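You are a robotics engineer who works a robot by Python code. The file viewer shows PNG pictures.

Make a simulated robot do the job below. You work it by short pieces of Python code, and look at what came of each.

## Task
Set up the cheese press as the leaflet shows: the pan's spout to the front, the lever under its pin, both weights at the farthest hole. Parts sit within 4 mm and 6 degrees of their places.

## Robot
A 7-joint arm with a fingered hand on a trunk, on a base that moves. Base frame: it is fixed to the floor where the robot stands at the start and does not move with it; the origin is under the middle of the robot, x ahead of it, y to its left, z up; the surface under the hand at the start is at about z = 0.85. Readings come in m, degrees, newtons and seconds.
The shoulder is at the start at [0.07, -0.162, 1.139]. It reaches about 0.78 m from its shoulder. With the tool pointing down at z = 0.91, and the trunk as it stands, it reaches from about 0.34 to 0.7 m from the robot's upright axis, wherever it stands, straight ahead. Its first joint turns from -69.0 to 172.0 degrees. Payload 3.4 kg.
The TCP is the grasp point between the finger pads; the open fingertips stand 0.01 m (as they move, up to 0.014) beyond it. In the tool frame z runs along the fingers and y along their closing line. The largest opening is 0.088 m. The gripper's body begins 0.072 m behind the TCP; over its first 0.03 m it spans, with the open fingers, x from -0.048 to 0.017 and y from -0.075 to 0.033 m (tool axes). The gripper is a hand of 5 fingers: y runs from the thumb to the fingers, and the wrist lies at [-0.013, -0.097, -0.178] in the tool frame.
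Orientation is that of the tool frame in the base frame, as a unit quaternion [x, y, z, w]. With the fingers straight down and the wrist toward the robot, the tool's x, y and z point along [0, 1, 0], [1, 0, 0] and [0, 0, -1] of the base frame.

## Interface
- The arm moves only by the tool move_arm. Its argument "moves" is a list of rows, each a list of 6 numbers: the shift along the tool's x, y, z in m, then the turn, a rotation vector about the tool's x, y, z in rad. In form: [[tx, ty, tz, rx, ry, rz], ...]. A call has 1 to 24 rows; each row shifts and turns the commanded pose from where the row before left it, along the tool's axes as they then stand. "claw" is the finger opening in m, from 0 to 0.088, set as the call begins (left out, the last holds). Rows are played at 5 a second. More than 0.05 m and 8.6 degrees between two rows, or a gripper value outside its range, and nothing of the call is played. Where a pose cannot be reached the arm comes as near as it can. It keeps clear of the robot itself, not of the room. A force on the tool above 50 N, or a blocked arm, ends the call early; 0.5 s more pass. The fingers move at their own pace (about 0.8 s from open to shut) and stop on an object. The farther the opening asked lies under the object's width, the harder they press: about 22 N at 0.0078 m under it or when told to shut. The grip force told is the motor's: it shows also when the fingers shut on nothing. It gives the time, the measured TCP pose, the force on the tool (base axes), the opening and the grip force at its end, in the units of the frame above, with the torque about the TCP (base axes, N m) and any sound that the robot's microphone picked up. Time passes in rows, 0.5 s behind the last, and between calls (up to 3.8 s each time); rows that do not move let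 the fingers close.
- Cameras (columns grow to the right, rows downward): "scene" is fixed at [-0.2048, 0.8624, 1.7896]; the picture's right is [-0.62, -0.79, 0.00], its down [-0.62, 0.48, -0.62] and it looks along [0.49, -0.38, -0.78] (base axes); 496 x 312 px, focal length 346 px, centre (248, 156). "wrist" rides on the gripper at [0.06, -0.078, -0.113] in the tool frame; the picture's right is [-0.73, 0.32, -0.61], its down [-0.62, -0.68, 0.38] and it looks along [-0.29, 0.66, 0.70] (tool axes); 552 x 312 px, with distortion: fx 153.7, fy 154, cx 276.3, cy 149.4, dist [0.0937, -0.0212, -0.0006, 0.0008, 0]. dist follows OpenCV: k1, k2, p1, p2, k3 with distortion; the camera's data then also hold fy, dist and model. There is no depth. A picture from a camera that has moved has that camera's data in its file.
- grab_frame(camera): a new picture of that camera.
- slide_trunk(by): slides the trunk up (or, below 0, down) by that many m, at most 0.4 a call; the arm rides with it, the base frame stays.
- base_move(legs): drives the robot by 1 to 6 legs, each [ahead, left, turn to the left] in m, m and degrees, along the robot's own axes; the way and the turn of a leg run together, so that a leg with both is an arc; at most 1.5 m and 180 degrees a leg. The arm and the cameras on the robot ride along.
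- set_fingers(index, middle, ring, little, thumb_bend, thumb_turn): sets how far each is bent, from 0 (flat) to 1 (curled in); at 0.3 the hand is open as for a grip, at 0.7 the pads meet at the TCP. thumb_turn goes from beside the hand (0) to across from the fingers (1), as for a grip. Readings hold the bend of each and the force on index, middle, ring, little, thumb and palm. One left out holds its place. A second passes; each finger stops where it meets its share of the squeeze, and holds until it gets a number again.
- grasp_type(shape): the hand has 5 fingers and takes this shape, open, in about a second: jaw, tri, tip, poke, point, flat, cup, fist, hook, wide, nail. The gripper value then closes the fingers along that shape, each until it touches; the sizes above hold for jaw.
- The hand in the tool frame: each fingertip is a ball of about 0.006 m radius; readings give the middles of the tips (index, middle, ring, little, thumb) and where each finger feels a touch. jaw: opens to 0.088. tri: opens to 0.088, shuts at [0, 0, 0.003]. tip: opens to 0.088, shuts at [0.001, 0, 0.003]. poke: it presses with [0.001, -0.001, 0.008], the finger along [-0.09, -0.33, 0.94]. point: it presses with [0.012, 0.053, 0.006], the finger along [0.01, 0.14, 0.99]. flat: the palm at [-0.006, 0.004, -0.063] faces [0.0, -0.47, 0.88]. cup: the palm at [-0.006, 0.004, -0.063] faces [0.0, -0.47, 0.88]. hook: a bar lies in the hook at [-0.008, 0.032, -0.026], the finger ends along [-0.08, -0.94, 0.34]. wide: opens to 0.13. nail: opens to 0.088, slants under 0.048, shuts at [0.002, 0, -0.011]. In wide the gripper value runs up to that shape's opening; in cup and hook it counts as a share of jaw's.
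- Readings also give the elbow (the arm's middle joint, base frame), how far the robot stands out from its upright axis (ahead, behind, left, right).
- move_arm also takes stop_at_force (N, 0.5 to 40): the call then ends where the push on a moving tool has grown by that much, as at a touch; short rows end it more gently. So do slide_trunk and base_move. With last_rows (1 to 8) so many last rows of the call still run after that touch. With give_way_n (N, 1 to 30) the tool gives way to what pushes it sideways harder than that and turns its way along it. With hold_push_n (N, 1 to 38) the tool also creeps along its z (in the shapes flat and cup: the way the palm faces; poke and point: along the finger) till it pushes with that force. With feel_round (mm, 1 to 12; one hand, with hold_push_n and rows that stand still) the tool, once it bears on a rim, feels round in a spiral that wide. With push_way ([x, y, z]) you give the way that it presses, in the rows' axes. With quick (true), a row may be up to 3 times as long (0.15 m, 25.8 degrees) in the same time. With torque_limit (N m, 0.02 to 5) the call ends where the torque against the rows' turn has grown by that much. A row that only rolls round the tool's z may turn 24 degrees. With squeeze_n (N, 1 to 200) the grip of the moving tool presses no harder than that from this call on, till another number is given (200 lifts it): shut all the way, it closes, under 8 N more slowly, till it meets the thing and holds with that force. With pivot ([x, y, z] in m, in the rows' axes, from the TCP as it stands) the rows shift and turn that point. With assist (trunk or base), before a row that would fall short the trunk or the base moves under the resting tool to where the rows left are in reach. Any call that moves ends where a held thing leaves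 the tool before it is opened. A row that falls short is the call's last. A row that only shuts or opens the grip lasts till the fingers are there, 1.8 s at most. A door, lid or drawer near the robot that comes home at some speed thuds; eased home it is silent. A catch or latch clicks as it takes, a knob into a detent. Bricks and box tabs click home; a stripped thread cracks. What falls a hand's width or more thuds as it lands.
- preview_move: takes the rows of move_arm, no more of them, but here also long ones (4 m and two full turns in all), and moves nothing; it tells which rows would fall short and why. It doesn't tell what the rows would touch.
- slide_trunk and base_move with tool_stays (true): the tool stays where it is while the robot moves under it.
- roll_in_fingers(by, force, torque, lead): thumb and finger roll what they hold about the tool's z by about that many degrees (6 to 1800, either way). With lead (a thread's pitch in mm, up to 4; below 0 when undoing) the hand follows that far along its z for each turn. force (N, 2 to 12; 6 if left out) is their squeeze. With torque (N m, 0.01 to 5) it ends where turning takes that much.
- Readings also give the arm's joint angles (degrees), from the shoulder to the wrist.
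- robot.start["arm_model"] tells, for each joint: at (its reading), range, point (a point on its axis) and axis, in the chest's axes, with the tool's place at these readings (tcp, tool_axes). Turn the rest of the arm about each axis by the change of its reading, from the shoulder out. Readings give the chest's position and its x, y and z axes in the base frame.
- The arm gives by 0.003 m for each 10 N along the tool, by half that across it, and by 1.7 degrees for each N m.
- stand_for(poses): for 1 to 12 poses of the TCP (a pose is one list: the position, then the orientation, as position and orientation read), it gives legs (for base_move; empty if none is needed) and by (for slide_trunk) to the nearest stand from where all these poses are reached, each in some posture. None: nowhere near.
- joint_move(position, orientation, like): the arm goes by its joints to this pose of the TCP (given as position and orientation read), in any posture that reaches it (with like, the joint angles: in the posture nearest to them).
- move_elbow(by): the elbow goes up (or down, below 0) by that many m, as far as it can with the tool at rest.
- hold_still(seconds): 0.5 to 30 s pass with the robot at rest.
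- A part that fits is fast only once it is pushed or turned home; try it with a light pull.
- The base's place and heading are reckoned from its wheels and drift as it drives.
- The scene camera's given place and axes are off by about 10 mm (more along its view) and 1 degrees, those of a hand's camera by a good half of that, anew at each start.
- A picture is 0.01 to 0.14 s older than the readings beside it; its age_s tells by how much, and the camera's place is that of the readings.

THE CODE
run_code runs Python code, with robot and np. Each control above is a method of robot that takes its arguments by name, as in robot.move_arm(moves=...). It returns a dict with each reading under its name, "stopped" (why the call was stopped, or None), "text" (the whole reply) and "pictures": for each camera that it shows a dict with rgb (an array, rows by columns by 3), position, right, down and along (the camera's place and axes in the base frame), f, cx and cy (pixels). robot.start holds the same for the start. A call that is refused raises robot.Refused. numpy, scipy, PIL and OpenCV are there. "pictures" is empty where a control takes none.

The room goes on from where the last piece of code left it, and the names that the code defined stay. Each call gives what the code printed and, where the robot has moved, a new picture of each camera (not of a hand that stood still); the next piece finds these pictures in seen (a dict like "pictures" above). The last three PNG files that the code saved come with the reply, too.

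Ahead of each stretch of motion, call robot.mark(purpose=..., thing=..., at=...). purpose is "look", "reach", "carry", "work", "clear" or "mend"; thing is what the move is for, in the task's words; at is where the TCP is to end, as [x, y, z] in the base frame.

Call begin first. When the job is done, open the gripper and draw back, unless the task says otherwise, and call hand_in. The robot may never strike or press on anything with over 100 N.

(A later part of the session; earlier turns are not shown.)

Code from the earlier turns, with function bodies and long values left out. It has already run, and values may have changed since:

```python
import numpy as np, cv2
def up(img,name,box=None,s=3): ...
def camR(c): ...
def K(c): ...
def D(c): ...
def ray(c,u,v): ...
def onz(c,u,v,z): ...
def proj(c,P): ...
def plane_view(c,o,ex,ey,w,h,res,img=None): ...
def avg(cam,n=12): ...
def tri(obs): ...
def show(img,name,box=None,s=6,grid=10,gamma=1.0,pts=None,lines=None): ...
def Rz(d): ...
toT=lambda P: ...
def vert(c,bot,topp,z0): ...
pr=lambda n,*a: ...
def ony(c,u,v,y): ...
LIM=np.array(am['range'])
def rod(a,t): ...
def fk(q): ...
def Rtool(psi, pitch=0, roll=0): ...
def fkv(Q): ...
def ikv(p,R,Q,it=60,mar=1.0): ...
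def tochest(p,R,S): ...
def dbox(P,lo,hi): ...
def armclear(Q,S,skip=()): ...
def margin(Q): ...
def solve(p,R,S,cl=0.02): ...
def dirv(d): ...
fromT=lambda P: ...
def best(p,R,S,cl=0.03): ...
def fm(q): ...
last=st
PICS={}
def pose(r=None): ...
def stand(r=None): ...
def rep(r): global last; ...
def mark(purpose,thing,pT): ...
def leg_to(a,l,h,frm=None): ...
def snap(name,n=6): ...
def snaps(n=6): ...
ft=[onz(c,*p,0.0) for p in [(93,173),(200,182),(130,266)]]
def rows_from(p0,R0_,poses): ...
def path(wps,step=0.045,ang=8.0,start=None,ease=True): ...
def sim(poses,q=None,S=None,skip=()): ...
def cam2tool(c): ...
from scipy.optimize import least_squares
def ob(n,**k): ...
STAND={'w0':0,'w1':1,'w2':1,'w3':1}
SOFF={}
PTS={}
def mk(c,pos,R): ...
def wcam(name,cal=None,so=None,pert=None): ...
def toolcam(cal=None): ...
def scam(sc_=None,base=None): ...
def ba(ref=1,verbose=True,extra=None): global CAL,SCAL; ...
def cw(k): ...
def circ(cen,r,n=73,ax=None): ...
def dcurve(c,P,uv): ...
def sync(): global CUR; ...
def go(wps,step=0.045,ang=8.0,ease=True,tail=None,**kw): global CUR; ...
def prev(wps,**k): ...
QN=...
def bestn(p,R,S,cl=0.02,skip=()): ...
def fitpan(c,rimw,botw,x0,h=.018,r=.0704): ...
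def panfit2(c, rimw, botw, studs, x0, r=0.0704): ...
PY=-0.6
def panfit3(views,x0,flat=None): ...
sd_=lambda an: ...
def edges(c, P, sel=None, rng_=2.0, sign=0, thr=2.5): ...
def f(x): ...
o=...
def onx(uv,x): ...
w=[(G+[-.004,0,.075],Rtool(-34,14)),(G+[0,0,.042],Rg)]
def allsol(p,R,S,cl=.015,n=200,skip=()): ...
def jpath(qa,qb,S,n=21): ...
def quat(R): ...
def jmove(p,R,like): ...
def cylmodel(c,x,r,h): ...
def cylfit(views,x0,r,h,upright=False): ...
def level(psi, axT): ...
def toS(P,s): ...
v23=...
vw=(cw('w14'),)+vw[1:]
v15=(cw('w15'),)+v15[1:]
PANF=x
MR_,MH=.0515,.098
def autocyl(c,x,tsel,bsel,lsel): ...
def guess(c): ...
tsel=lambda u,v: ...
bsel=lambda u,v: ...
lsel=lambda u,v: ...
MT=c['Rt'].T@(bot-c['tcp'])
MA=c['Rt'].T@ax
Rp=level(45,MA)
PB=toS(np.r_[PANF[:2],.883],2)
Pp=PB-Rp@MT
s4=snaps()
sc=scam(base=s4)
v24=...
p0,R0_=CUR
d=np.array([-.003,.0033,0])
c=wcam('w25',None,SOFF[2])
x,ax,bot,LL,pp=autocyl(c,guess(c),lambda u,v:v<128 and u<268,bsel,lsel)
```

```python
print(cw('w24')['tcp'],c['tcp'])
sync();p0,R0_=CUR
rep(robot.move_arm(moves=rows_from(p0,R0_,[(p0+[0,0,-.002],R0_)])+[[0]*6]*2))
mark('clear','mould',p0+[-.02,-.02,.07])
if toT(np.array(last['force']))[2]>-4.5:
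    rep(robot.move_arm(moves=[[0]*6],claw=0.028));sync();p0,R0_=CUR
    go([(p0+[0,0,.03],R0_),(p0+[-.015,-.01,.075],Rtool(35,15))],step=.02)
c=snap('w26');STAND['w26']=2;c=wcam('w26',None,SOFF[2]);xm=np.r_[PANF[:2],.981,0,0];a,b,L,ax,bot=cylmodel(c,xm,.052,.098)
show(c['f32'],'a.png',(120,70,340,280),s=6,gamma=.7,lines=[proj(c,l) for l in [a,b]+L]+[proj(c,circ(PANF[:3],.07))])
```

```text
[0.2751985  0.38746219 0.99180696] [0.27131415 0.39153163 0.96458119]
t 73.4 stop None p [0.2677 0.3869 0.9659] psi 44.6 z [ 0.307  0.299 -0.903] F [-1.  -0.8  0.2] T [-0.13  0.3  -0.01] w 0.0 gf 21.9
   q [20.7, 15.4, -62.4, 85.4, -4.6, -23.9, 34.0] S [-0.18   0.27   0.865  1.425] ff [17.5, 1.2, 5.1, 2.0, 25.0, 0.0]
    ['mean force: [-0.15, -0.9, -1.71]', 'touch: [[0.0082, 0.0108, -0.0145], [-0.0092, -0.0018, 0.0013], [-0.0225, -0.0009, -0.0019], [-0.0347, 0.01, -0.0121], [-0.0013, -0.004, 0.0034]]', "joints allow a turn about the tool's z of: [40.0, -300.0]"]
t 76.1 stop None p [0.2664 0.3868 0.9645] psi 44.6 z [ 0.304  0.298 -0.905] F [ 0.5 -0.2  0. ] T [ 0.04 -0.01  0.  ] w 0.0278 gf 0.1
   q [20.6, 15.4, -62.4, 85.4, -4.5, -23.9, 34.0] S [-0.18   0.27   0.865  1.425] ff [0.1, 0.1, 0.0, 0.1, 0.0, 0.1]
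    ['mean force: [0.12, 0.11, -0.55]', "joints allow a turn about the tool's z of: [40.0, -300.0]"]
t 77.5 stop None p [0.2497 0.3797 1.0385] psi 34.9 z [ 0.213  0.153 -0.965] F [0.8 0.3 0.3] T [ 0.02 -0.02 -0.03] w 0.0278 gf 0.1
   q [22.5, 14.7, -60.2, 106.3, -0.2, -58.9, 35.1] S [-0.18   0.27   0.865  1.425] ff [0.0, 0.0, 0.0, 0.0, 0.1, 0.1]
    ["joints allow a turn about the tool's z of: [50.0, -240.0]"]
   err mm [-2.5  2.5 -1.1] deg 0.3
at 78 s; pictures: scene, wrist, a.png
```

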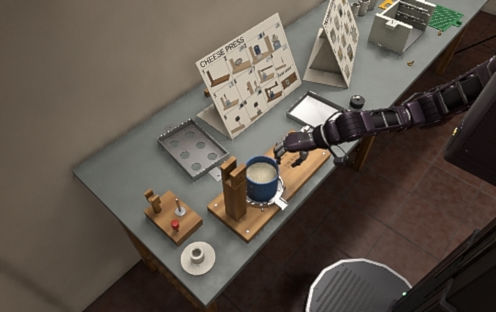

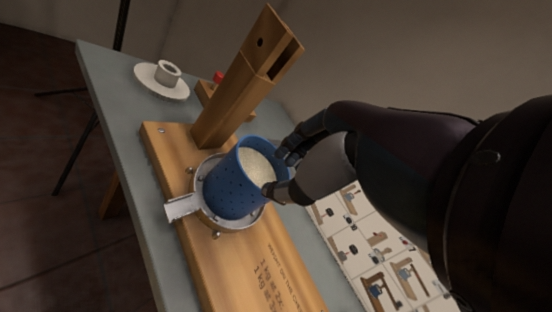

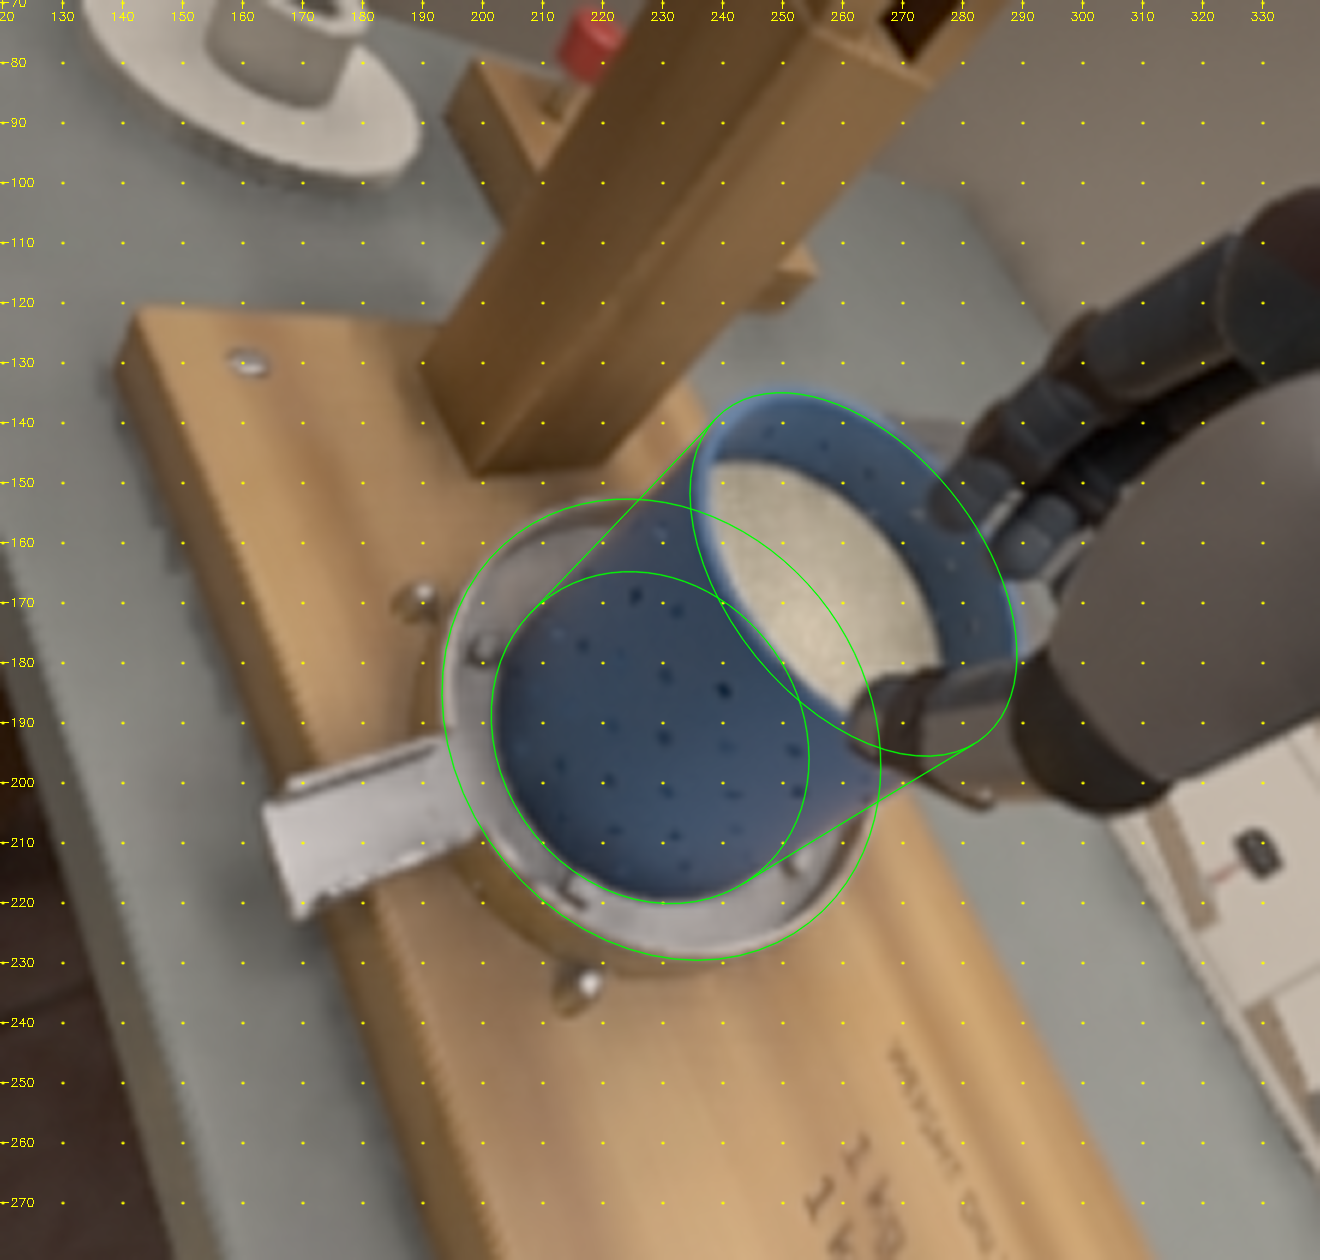

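```python
show(PICS['w26']['f32'],'a.png',(225,0,320,95),s=12,gamma=.7)
show(PICS['w26']['f32'],'b.png',(125,50,235,110),s=12,gamma=.8)
def Rpin(rho,lean=0):
    z=dirv(PY);y=np.cos(np.radians(rho))*np.array([0,0,1.])+np.sin(np.radians(rho))*dirv(PY+90);return np.array([np.cross(y,z),y,z]).T
QF=np.vstack([QN,QN+[0,0,0,0,180,0,180]]);QF[len(QN):,5]*=-1;QF[:,[4,6]]=(QF[:,[4,6]]+180)%360-180;QF=np.clip(QF,LIM[:,0]+5,LIM[:,1]-5)
def bestb(p,R,S,sg,cl=0.015,skip=('plunger','peg')):
    pc,Rc=tochest(p,R,S)
    for mar in (40,30,22,16,11,6):
        Q,e=ikv(pc,Rc,QF,it=40,mar=mar);Q=Q[(e<1e-3)&(Q[:,2]<30)&(Q[:,5]*sg>0)]
        if len(Q): Q=Q[armclear(Q,S,skip)>cl]
        if len(Q): return Q[margin(Q).argmax()]
for S in [(-.15,.75,0,1.425),(-.2,.72,0,1.425)]:
    print(S)
    for n,p,R in [('fpick',[.303,.699,.888],Rtool(0)),('fplace',[.315,.413,.99],Rtool(0)),('plpick',[.497,.678,.957],Rtool(0)),('plplace',[.315,.413,1.06],Rtool(0)),('pinpick',[.401,.682,.925],Rtool(0))]+[('pin%d'%r,[.285,.526,1.08],Rpin(r)) for r in (0,45,90,135,-45,-90)]:
        print('  ',n,fm(bestb(np.array(p),R,S,1)),fm(bestb(np.array(p),R,S,-1)))
```

```text
(-0.15, 0.75, 0, 1.425)
   fpick None (28, [7, 8, -33, 82, -12, -53, 39])
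   fplace (22, [11, 57, -33, 92, -142, 41, -150]) (51, [53, 67, -95, 92, 26, -27, 69])
   plpick (25, [65, 3, -120, 28, -113, 25, -123]) (25, [54, 4, -68, 28, 32, -35, 40])
   plplace (26, [16, 67, -35, 103, -138, 47, -144]) (40, [71, 74, -106, 103, 36, -33, 63])
   pinpick (11, [72, 12, -136, 66, -153, 36, -66]) (36, [57, 20, -103, 67, 21, -44, 87])
   pin0 (18, [-12, 7, 4, 76, 4, 62, 6]) (6, [-5, 31, -34, 76, -133, -75, 159])
   pin45 (25, [-13, 34, -17, 83, 14, 56, -34]) (17, [-3, 47, -43, 83, -140, -63, 128])
   pin90 (44, [-20, 34, -1, 100, -37, 32, -24]) (40, [9, 65, -64, 100, -124, -41, 82])
   pin135 (26, [-21, 42, -6, 117, -132, 22, 37]) (26, [-21, 42, -6, 117, 48, -22, -143])
   pin-45 (22, [-13, 8, -10, 84, 47, 59, 8]) None
   pin-90 (25, [-16, 9, -16, 102, 90, 56, 7]) None
(-0.2, 0.72, 0, 1.425)
   fpick (6, [67, 5, -140, 66, -157, 42, -55]) (32, [55, 13, -114, 66, 16, -48, 103])
   fplace (21, [33, 55, -57, 84, -143, 39, -140]) (51, [57, 58, -95, 84, 33, -29, 63])
   plpick None None
   plplace (26, [46, 63, -68, 96, -137, 44, -134]) (44, [71, 64, -102, 96, 41, -36, 60])
   pinpick (23, [62, 6, -115, 42, -140, 32, -98]) (30, [54, 8, -91, 42, 28, -38, 68])
   pin0 (19, [-3, 4, 3, 69, 0, 61, 5]) (11, [2, 23, -32, 68, -138, -70, 160])
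   pin45 (30, [-5, 23, -10, 77, -4, 51, -24]) (22, [6, 41, -46, 77, -140, -59, 129])
   pin90 (48, [-10, 28, -5, 95, -50, 31, -15]) (40, [30, 60, -83, 95, -112, -41, 77])
   pin135 (31, [-10, 29, -6, 112, -133, 33, 30]) (32, [58, 63, -111, 112, -48, -34, -9])
   pin-45 (17, [-3, 9, -20, 76, 55, 64, 2]) None
   pin-90 (16, [-4, 11, -26, 93, 96, 64, 6]) None
at 78 s; pictures: a.png, b.png
```

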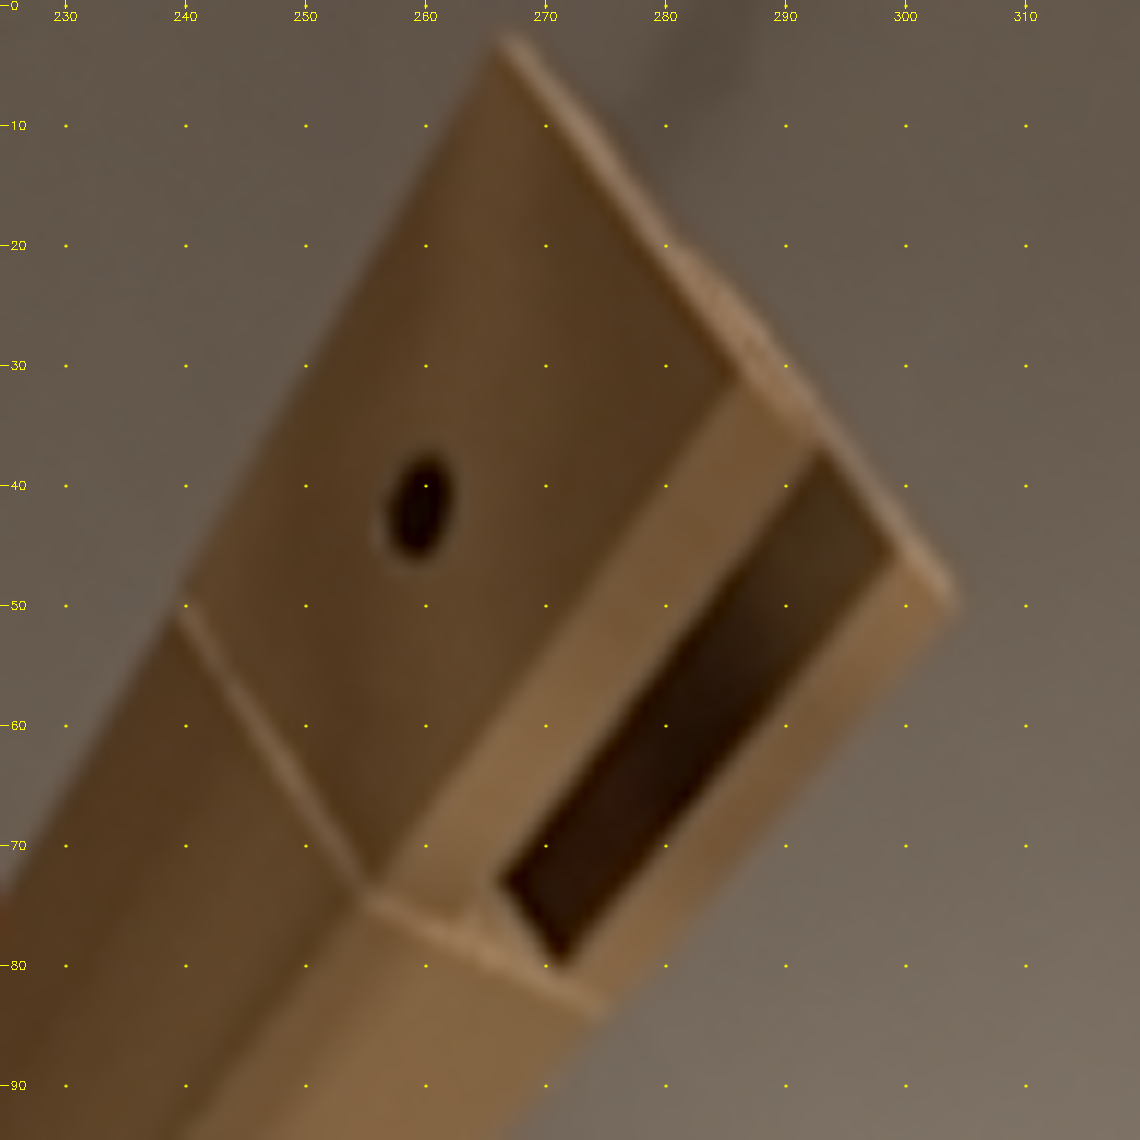

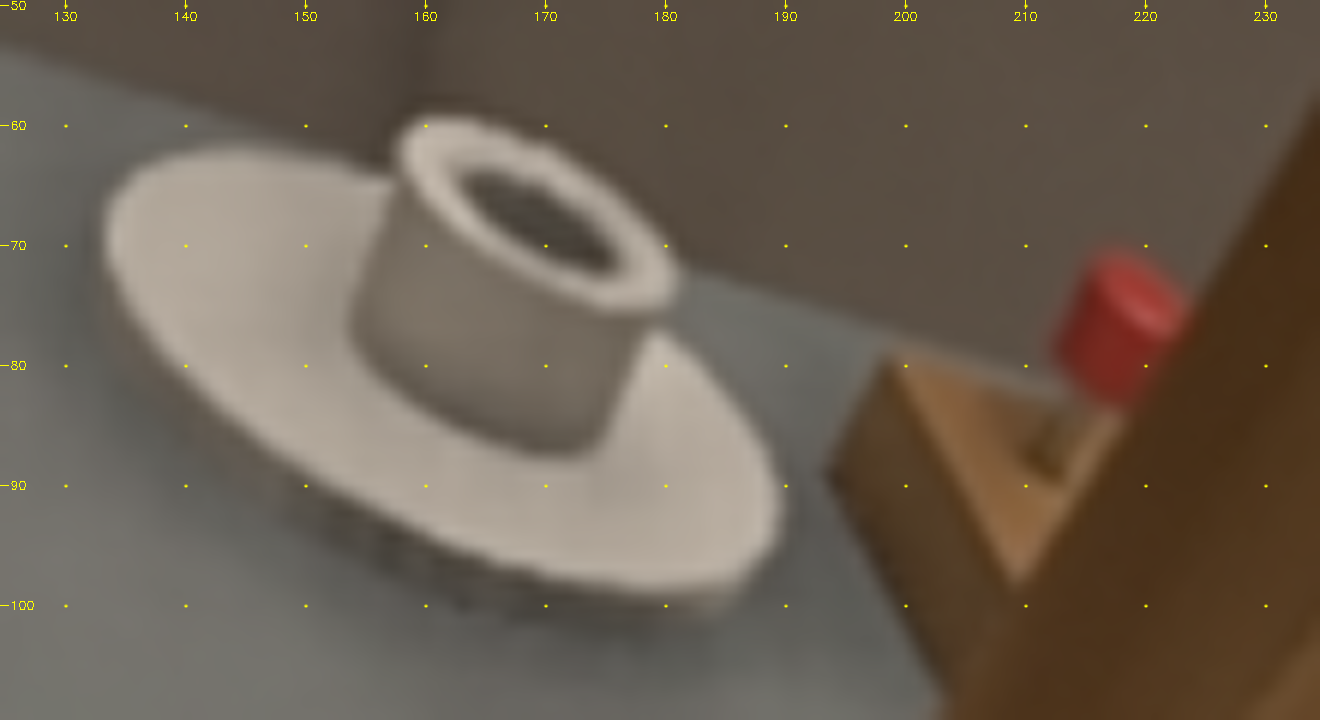

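```python
ob('hole',w26=(259.6,41.8));ob('ptFR',w26=(286.3,29.7,.7));ob('ptBR',w26=(304.3,49.7,.7));ob('sfFR',w26=(255,74.5));ob('sfFL',w26=(239.3,49.5));ob('ptFL',w26=(266.5,2,.7),s=(233.5,176.3));ob('slB',w26=(271.5,80.3,.7))
ob('s2',w26=(161,130));ob('st3',w26=(190.4,168.2));ob('st2',w26=(217.7,233.5));ob('pFR',w26=(198.7,148.7));ob('pBR',w26=(220.3,146.3));ob('FLt',w26=(198.7,78.5,.7));ob('FLb',w26=(193,88.7,.7));ob('BRt',w26=(256,115,.7));ob('fsock',w26=(169.5,67.7),s=(196.2,252.3))
ba(verbose=False)
for n in ['hole','ptFR','ptFL','ptBR','sfFR','sfFL','slF','slB','pFR','pFL','pBR','pBL','fsock']: print(n,PTS[n].round(4))
c=cw('w26');sc=scam()
ft=[(133,69.5),(136,64),(145,61.7),(155,63.8),(136.5,77),(146,86.5),(160,94.5),(172,98.3),(182,98.8),(188,96),(189.7,91),(186.5,84),(181,77.5)]
fs=[(180.3,260),(215.2,256),(199,241),(196,274.5),(185,247),(211,268),(210,245),(184,270)]
bt=[(157.7,62),(161,59.2),(169,61.5),(177,67),(181.2,72.5),(178,75.7),(170,73.8),(162,68)];bb=[(153.5,77),(158,82.5),(165,86.8),(172,87.8)];fb=[(140,86),(150,93),(165,99),(180,101.5)]
def f(x): return np.r_[dcurve(c,circ(x[:3],x[3]),ft),dcurve(sc,circ(x[:3],x[3]),fs),dcurve(c,circ([x[0],x[1],x[4]],x[5]),bt),dcurve(c,circ(x[:3],x[5]),bb),.5*dcurve(c,circ([x[0],x[1],x[6]],x[3]),fb)]
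o=least_squares(f,[.3,.7,.86,.047,.895,.017,.852],x_scale=.001);fo=o.x;print('follower',fo.round(4),o.fun.std())
FG=np.r_[fo[:2],fo[4]-.010];mark('reach','follower',FG)
sync();w=[(np.r_[.215,.29,1.05],Rtool(18,6)),(np.r_[.20,.235,1.04],Rtool(5))];prev(w)
```

```text
cost 85.13233744632335 240 cal mm [-2.6 -7.   3. ] [0.3 0.4 0.5] deg [ 0.32  0.01 -0.08] [0.09 0.07 0.08]
scene [-0.0016  0.0055  0.0064 -0.0012 -0.003  -0.0135] {0: array([-0.0007,  0.0059, -0.0116]), 2: array([ 0.0025,  0.0035, -0.0037])}
hole [0.2917 0.5259 1.083 ]
ptFR [0.2922 0.5045 1.1132]
ptFL [0.2926 0.5487 1.1129]
ptBR [0.337  0.5025 1.1134]
sfFR [0.2902 0.5026 1.0562]
sfFL [0.2925 0.5476 1.0557]
Traceback (most recent call last):
  File "code63", line 5, in <module>
    for n in ['hole','ptFR','ptFL','ptBR','sfFR','sfFL','slF','slB','pFR','pFL','pBR','pBL','fsock']: print(n,PTS[n].round(4))
                                                                                                              ~~~^^^
KeyError: 'slF'
at 78 s; pictures: none, as the robot has not moved
```

```python
for n in ['slB','pFR','pFL','pBR','pBL','fsock']: print(n,PTS[n].round(4))
c=cw('w26');sc=scam()
ft=[(133,69.5),(136,64),(145,61.7),(155,63.8),(136.5,77),(146,86.5),(160,94.5),(172,98.3),(182,98.8),(188,96),(189.7,91),(186.5,84),(181,77.5)]
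fs=[(180.3,260),(215.2,256),(199,241),(196,274.5),(185,247),(211,268),(210,245),(184,270)]
bt=[(157.7,62),(161,59.2),(169,61.5),(177,67),(181.2,72.5),(178,75.7),(170,73.8),(162,68)];bb=[(153.5,77),(158,82.5),(165,86.8),(172,87.8)];fb=[(140,86),(150,93),(165,99),(180,101.5)]
def f(x): return np.r_[dcurve(c,circ(x[:3],x[3]),ft),dcurve(sc,circ(x[:3],x[3]),fs),dcurve(c,circ([x[0],x[1],x[4]],x[5]),bt),dcurve(c,circ(x[:3],x[5]),bb),.5*dcurve(c,circ([x[0],x[1],x[6]],x[3]),fb)]
o=least_squares(f,[.3,.7,.86,.047,.895,.017,.852],x_scale=.001);fo=o.x;print('follower',fo.round(4),o.fun.std())
FG=np.r_[fo[:2],fo[4]-.010];mark('reach','follower',FG)
sync();w=[(np.r_[.21,.29,1.04],Rtool(18,8)),(np.r_[.19,.225,1.01],Rtool(5,5))];prev(w)
```

```text
slB [0.3257 0.5041 1.0579]
pFR [0.2925 0.5047 0.8813]
pFL [0.2926 0.5472 0.8812]
pBR [0.3377 0.5041 0.8813]
pBL [0.3379 0.5471 0.8805]
fsock [0.306  0.6944 0.8978]
follower [0.3066 0.6942 0.8629 0.0489 0.8986 0.0196 0.8541] 0.26196610844217816
sim n 5 err 0.0000 clear 0.055 margin 3 [  4.  27. -49. 123. -12. -78.  53.]
every row is in reach
at 78 s; pictures: scene, wrist
```

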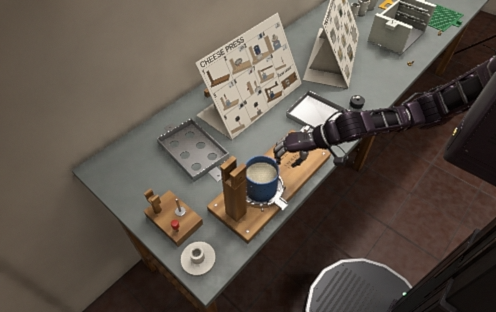

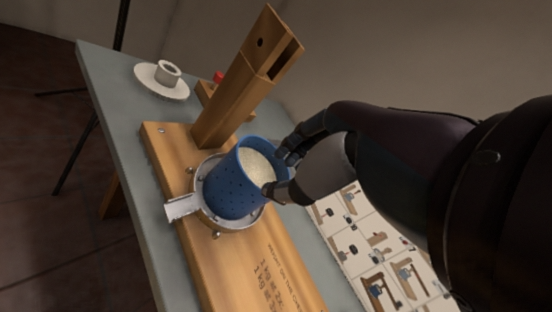

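```python
go([(np.r_[.21,.30,1.04],Rtool(20,15)),(np.r_[.185,.225,1.02],Rtool(5,15))])
rep(robot.base_move(legs=[leg_to(-.15,.75,0)]))
rep(robot.grasp_type(shape='tri'));print(last['fingertips'])
c=snap('w27');STAND['w27']=3;c=wcam('w27');show(c['f32'],'a.png',s=3,gamma=.7,grid=20,lines=[proj(c,circ(fo[:3],fo[3]))])
```

```text
t 79.2 stop None p [0.1865 0.224  1.018 ] psi 4.8 z [ 0.269  0.029 -0.963] F [-0.7  0.3 -0.2] T [-0.    0.03  0.  ] w 0.0278 gf 0.1
   q [-2.2, 28.4, -49.8, 125.0, -26.3, -69.0, 57.2] S [-0.181  0.271  0.865  1.425] ff [0.0, 0.0, 0.0, 0.1, 0.1, 0.0]
    ["joints allow a turn about the tool's z of: [50.0, -280.0]"]
   err mm [ 1.5 -1.  -2. ] deg 0.8
t 81.9 stop None p [0.215  0.706  1.0195] psi 3.5 z [ 0.268  0.016 -0.963] F [-0.5  0.7 -0.3] T [ 0.   -0.03 -0.01] w 0.0278 gf 0.0
   q [-2.3, 28.2, -49.8, 125.0, -26.4, -69.1, 57.3] S [-0.152  0.759 -0.119  1.425] ff [0.0, 0.0, 0.0, 0.1, 0.0, 0.1]
t 82.8 stop None p [0.2152 0.7025 1.0188] psi 3.7 z [ 0.268  0.022 -0.963] F [-0.3 -0.   0.3] T [-0.01  0.01  0.  ] w 0.0826 gf 0.2
   q [-2.3, 28.2, -49.8, 125.0, -26.4, -69.1, 57.3] S [-0.152  0.753 -0.113  1.425] ff [0.0, 0.1, 0.1, 0.0, 0.1, 0.1]
[[0.0075, 0.0485, 0.0041], [-0.0078, 0.0489, 0.0029], [-0.0209, -0.0075, -0.0436], [-0.0317, -0.007, -0.0473], [0.0003, -0.049, 0.0008]]
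at 83 s; pictures: scene, wrist, a.png
```

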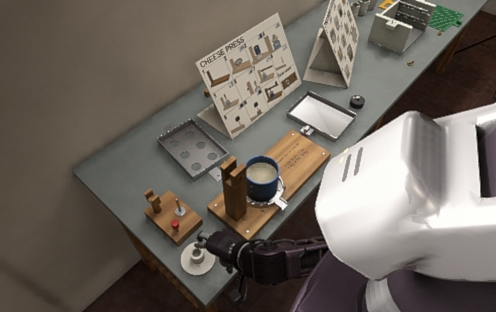

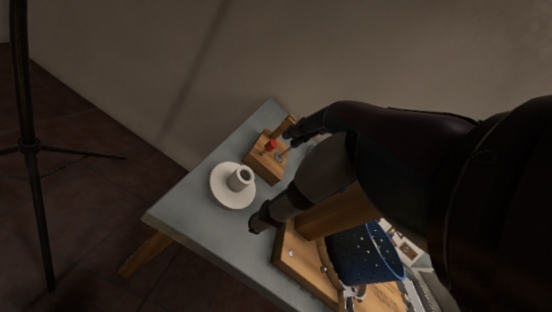

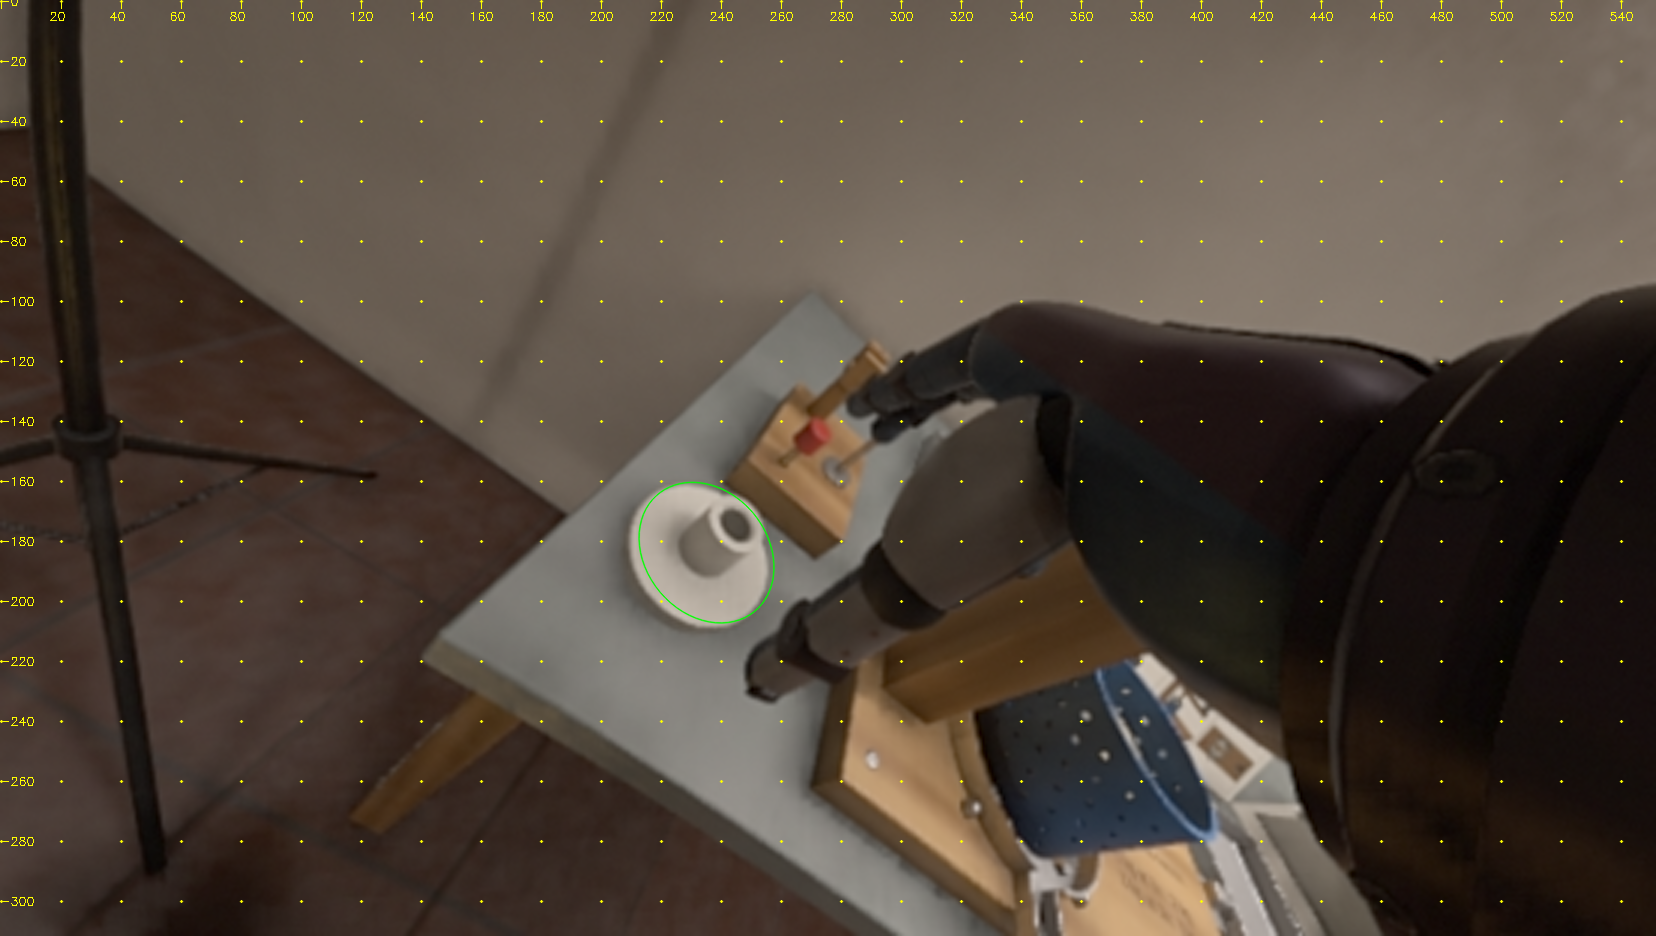

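```python
show(c['f32'],'b.png',(200,90,340,280),s=7,gamma=.7)
sync();w=[(np.r_[.27,.697,.975],Rtool(1,5)),(np.r_[.300,.696,.935],Rtool(0))];prev(w);go(w,step=.03,claw=.06);print(last['fingertips'])
c=snap('w28');STAND['w28']=3;c=wcam('w28');show(c['f32'],'a.png',(170,70,400,312),s=6,gamma=.7)
```

```text
sim n 4 err 0.0000 clear 0.049 margin 11 [ 14.  20. -47.  94.  -4. -64.  52.]
every row is in reach

t 84.4 stop None p [0.3015 0.6963 0.9365] psi -0.0 z [ 0.003 -0.003 -1.   ] F [ 0.1 -0.4 -0.2] T [0.01 0.01 0.  ] w 0.0608 gf 0.1
   q [13.7, 19.0, -45.5, 94.0, -4.9, -64.5, 50.4] S [-0.152  0.754 -0.113  1.425] ff [0.1, 0.0, 0.1, 0.0, 0.0, 0.1]
    ["joints allow a turn about the tool's z of: [40.0, -150.0]"]
   err mm [1.5 0.3 1.5] deg 0.2
[[0.0075, 0.0368, 0.0038], [-0.0078, 0.0364, 0.003], [-0.021, -0.006, -0.0458], [-0.0291, -0.007, -0.0515], [0.0003, -0.0375, 0.0031]]
at 84 s; pictures: scene, wrist, b.png, a.png
```

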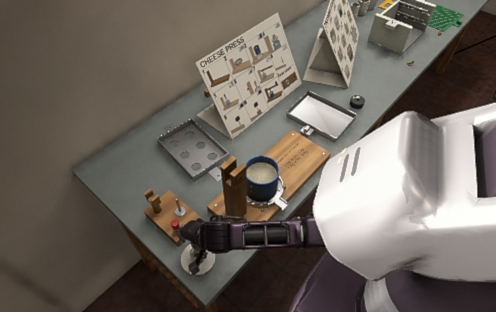

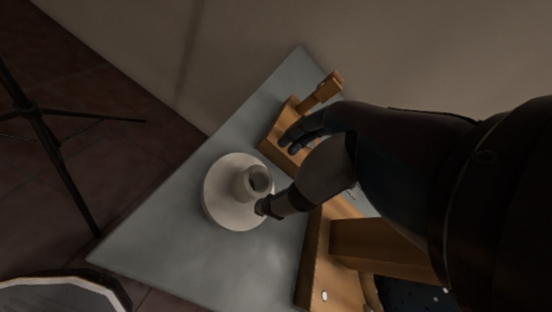

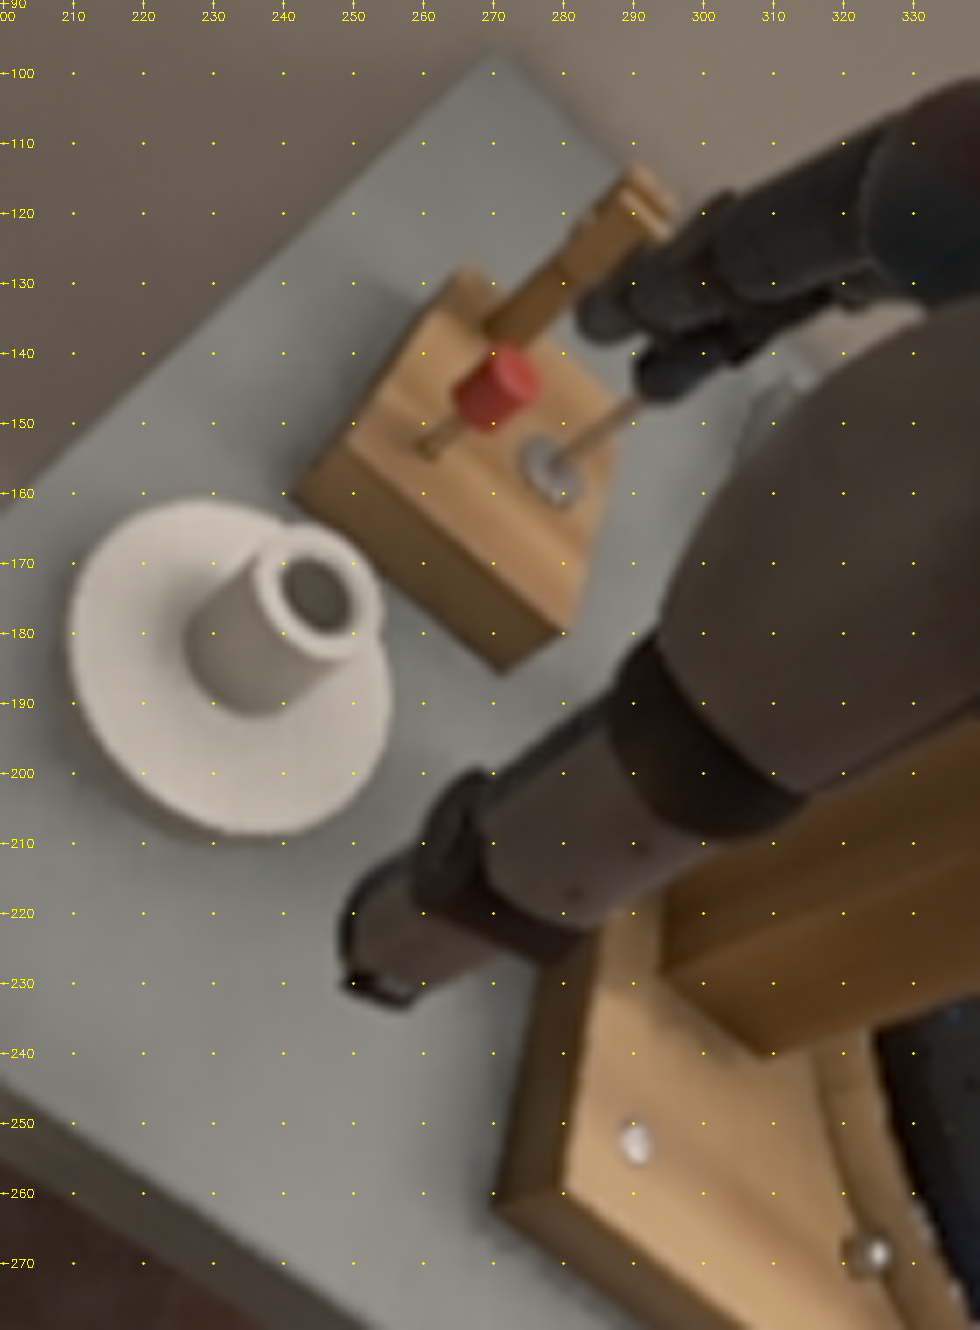

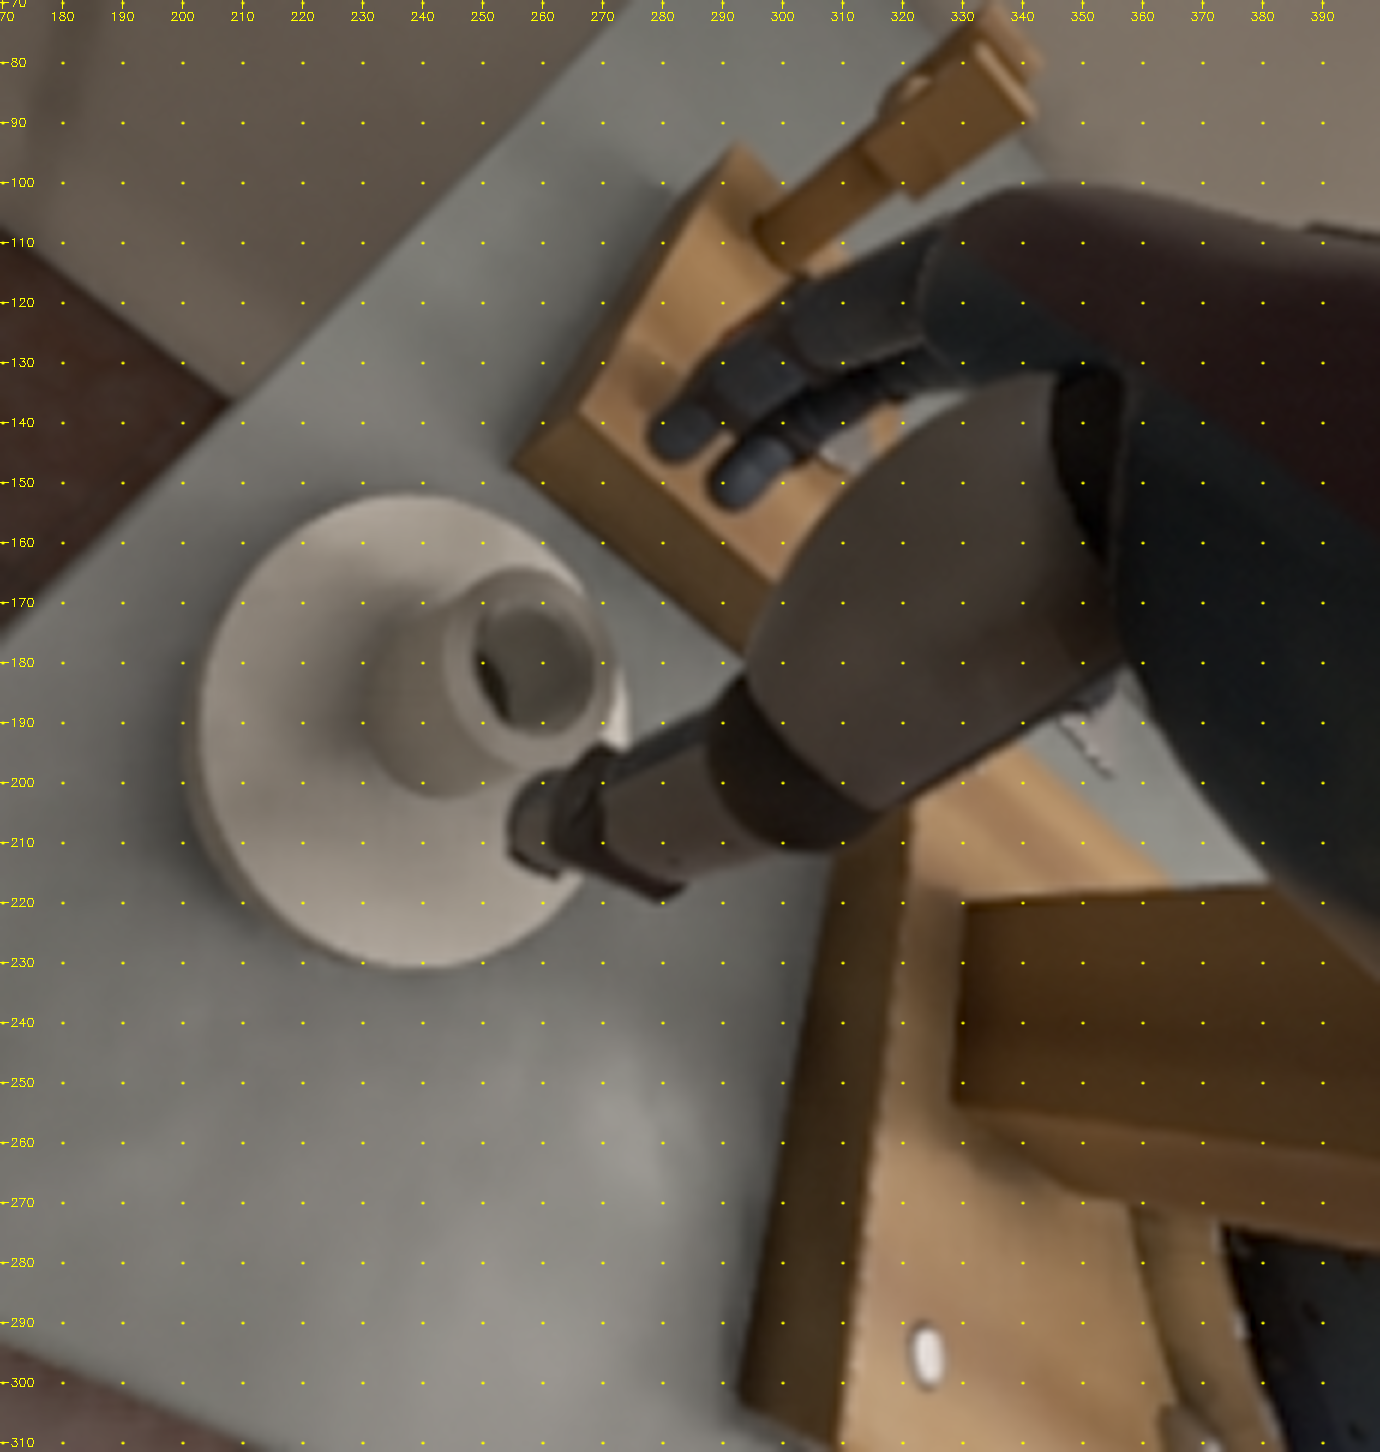

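```python
ob('s2',w27=(290.3,252.7),w28=(324.2,295.5));ob('st3',w27=(325,268.5));ob('pFL',w27=(293.5,228.3),w28=(327.7,253.3));ob('pFR',w27=(309,240.7));ob('pBL',w28=(330,219.8));ob('FLt',w27=(248.8,152.2),w28=(266,137.7));ob('FLb',w27=(240.7,160),w28=(254.3,147));ob('FRt',w27=(280.7,179.3));ob('BLt',w28=(293,93.3),w27=(267,127.5,.7))
ob('c2',w27=(280,259.3,.7));ob('fsock',w27=(244.8,174.5),w28=(258.7,181.3));ob('knob',w27=(273,142.7,.7));ob('pegc',w27=(278.3,156.7,.7));ob('tcor',w27=(270.5,96.5,.7))
ba(verbose=False);print(PTS['fsock'],PTS['hole'])
c7,c8,c6=cw('w27'),cw('w28'),cw('w26')
d8=[(202.8,192),(205,177),(213,163.5),(225,154.5),(238,151.8),(252,155),(263,162.5),(274.6,190),(262,220.5),(250,228.8),(238,231.2),(224,228),(212,218),(205,205)]
b8=[(243.5,178),(246,169),(255,163.8),(265,167),(272,178),(272.3,186),(256,198),(248,191.5)];bb8=[(230.3,186),(233,196),(243,202.5),(234,175)]
s8=[(248.3,179),(251,172),(257,170.3),(265,174),(268.8,183),(266,190),(260,192),(252.5,188)]
d7=[(209.3,182),(212,170),(220,162.5),(229,161),(238,163.3),(255.5,190),(252,201),(244,207.5),(234,208.7),(222,203.5),(213,194)]
def f(x): return np.r_[dcurve(c6,circ(x[:3],x[3]),ft),dcurve(c8,circ(x[:3],x[3]),d8),dcurve(c7,circ(x[:3],x[3]),d7),dcurve(c6,circ([x[0],x[1],x[4]],x[5]),bt),dcurve(c8,circ([x[0],x[1],x[4]],x[5]),b8),dcurve(c8,circ(x[:3],x[5]),bb8),dcurve(c6,circ(x[:3],x[5]),bb),dcurve(c8,circ([x[0],x[1],x[4]],x[6]),s8)]
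o=least_squares(f,[.3,.7,.86,.047,.895,.017,.011],x_scale=.001);fo=o.x;print('follower',fo.round(4),o.fun.std())
FG=toS(np.r_[fo[:2],fo[4]-.011],3);print(FG,c8['tcp'],wcam('w28')['tcp'])
```

```text
cost 94.26094998449456 280 cal mm [-2.6 -7.   3.1] [0.3 0.4 0.5] deg [ 0.29  0.01 -0.06] [0.09 0.07 0.08]
scene [-0.0031  0.0047  0.0073 -0.0005 -0.0035 -0.0126] {0: array([-0.001 ,  0.0057, -0.0116]), 2: array([ 0.0021,  0.0031, -0.0027]), 3: array([ 0.005 , -0.0031,  0.0034])}
[0.30486446 0.69324    0.89813324] [0.2912986  0.52555929 1.08306213]
follower [0.3059 0.6934 0.8631 0.0487 0.8988 0.0192 0.0128] 0.3979914041337891
[0.30193679 0.69650439 0.88777239] [0.30659535 0.69484492 0.93552947] [0.30280856 0.69751296 0.93576132]
at 84 s; pictures: none, as the robot has not moved
```

```python
sync();go([(FG+[0,0,.015],Rtool(0)),(FG+[0,0,-.001],Rtool(0))],step=.016)
rep(robot.move_arm(moves=[[0]*6]*2,claw=0.0));print(last['fingertips'])
if last['width']>.03:
    mark('carry','follower',[.315,.413,.987]);sync()
    go([(CUR[0]+[0,0,.015],CUR[1]),(CUR[0]+[-.02,0,.09],CUR[1])],step=.025)
c=snap('w29');STAND['w29']=3;c=wcam('w29');show(c['f32'],'a.png',(200,100,340,240),s=8,gamma=.7)
```

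```text
t 85.7 stop None p [0.2989 0.6969 0.8885] psi -0.0 z [ 0.004 -0.002 -1.   ] F [-0.7  0.1 -0.2] T [-0.   -0.01  0.  ] w 0.0608 gf 0.1
   q [13.2, 17.0, -46.9, 82.9, -8.3, -54.8, 53.5] S [-0.152  0.754 -0.114  1.425] ff [0.0, 0.1, 0.1, 0.0, 0.0, 0.1]
    ["joints allow a turn about the tool's z of: [50.0, -50.0]"]
   err mm [-3.1  0.4  1.7] deg 0.3
t 88.0 stop None p [0.299  0.6967 0.8884] psi -0.0 z [ 0.004 -0.002 -1.   ] F [-0.2  0.1 -0.6] T [0.02 0.01 0.  ] w 0.0243 gf 22.2
   q [13.2, 17.0, -46.9, 82.9, -8.3, -54.8, 53.6] S [-0.152  0.754 -0.114  1.425] ff [11.3, 9.9, 0.0, 0.1, 20.9, 0.1]
    ['mean force: [0.15, -0.08, 0.06]', 'touch: [[0.0074, 0.0169, 0.0033], [-0.0048, 0.0159, 0.0036], -, -, [0.0012, -0.0182, 0.0032]]', "joints allow a turn about the tool's z of: [50.0, -50.0]"]
[[0.008, 0.0203, 0.003], [-0.0067, 0.0186, 0.0029], [-0.0207, -0.006, -0.0519], [-0.029, -0.0066, -0.0568], [0.0001, -0.0224, 0.0016]]
at 88 s; pictures: scene, wrist, a.png
```

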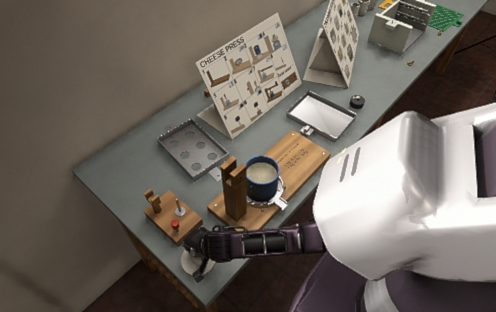

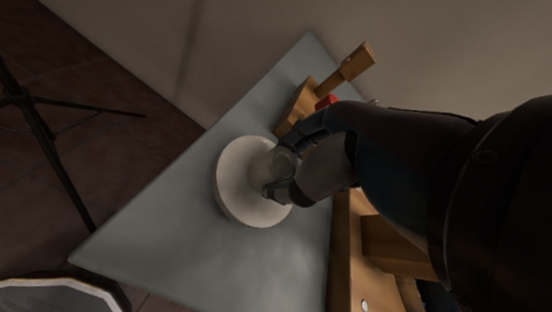

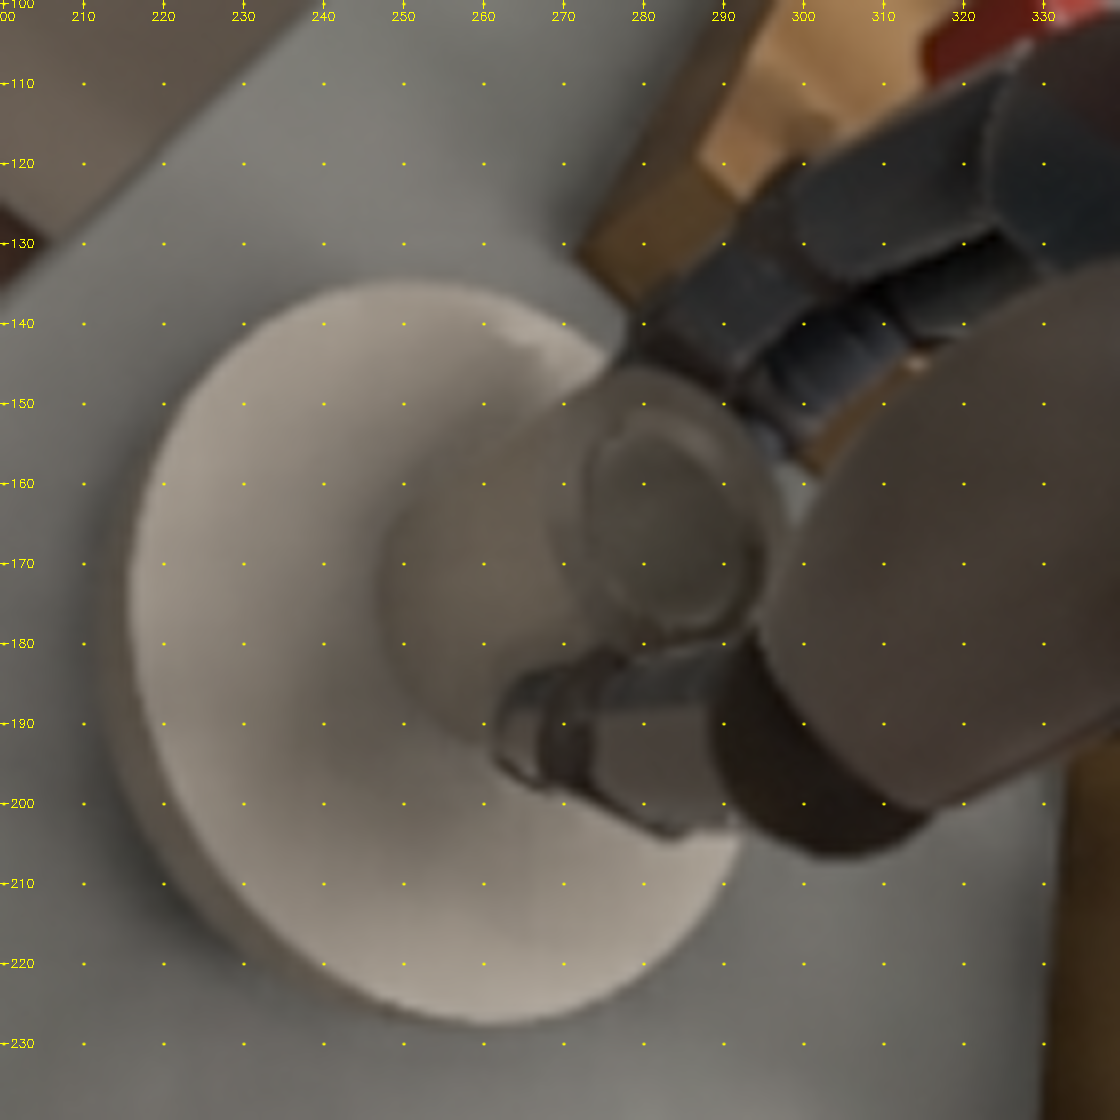

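```python
mark('carry','follower',[.315,.413,.987]);sync()
MC=toS(np.r_[.3162,.4132,0],3)
w=[(CUR[0]+[0,0,.025],CUR[1]),(np.r_[.235,.635,.99],Rtool(0,8)),(np.r_[.205,.53,1.035],Rtool(-8,12)),(np.r_[.235,.425,1.045],Rtool(-10,8)),(np.r_[MC[0]-.006,MC[1]-.003,1.04],Rtool(-10))]
prev(w,step=.035);go(w,step=.035)
c=snap('w30');STAND['w30']=3;c=wcam('w30',None,SOFF[3]);show(c['f32'],'a.png',s=3,gamma=.7,grid=20);show(c['f32'],'b.png',(180,110,320,260),s=8,gamma=.7)
```

```text
sim n 14 err 0.0000 clear 0.042 margin 12 [ 11.  63. -32. 104.  32. -52.  49.]
every row is in reach

t 92.0 stop None p [0.3037 0.4159 1.0417] psi -10.3 z [ 0.003 -0.005 -1.   ] F [-0.5  0.2 -0.9] T [-0.01  0.01 -0.03] w 0.024 gf 21.9
   q [10.0, 62.9, -30.6, 105.8, 30.4, -53.5, 49.9] S [-0.151  0.753 -0.113  1.424] ff [11.4, 10.7, 0.1, 0.0, 21.6, 0.1]
    ['touch: [[0.0084, 0.0161, 0.0033], [-0.0047, 0.0152, 0.0033], -, -, [0.0021, -0.0187, 0.0015]]', "joints allow a turn about the tool's z of: [30.0, -110.0]"]
   err mm [-1.5  2.6  1.7] deg 0.5
at 92 s; pictures: scene, wrist, a.png, b.png
```

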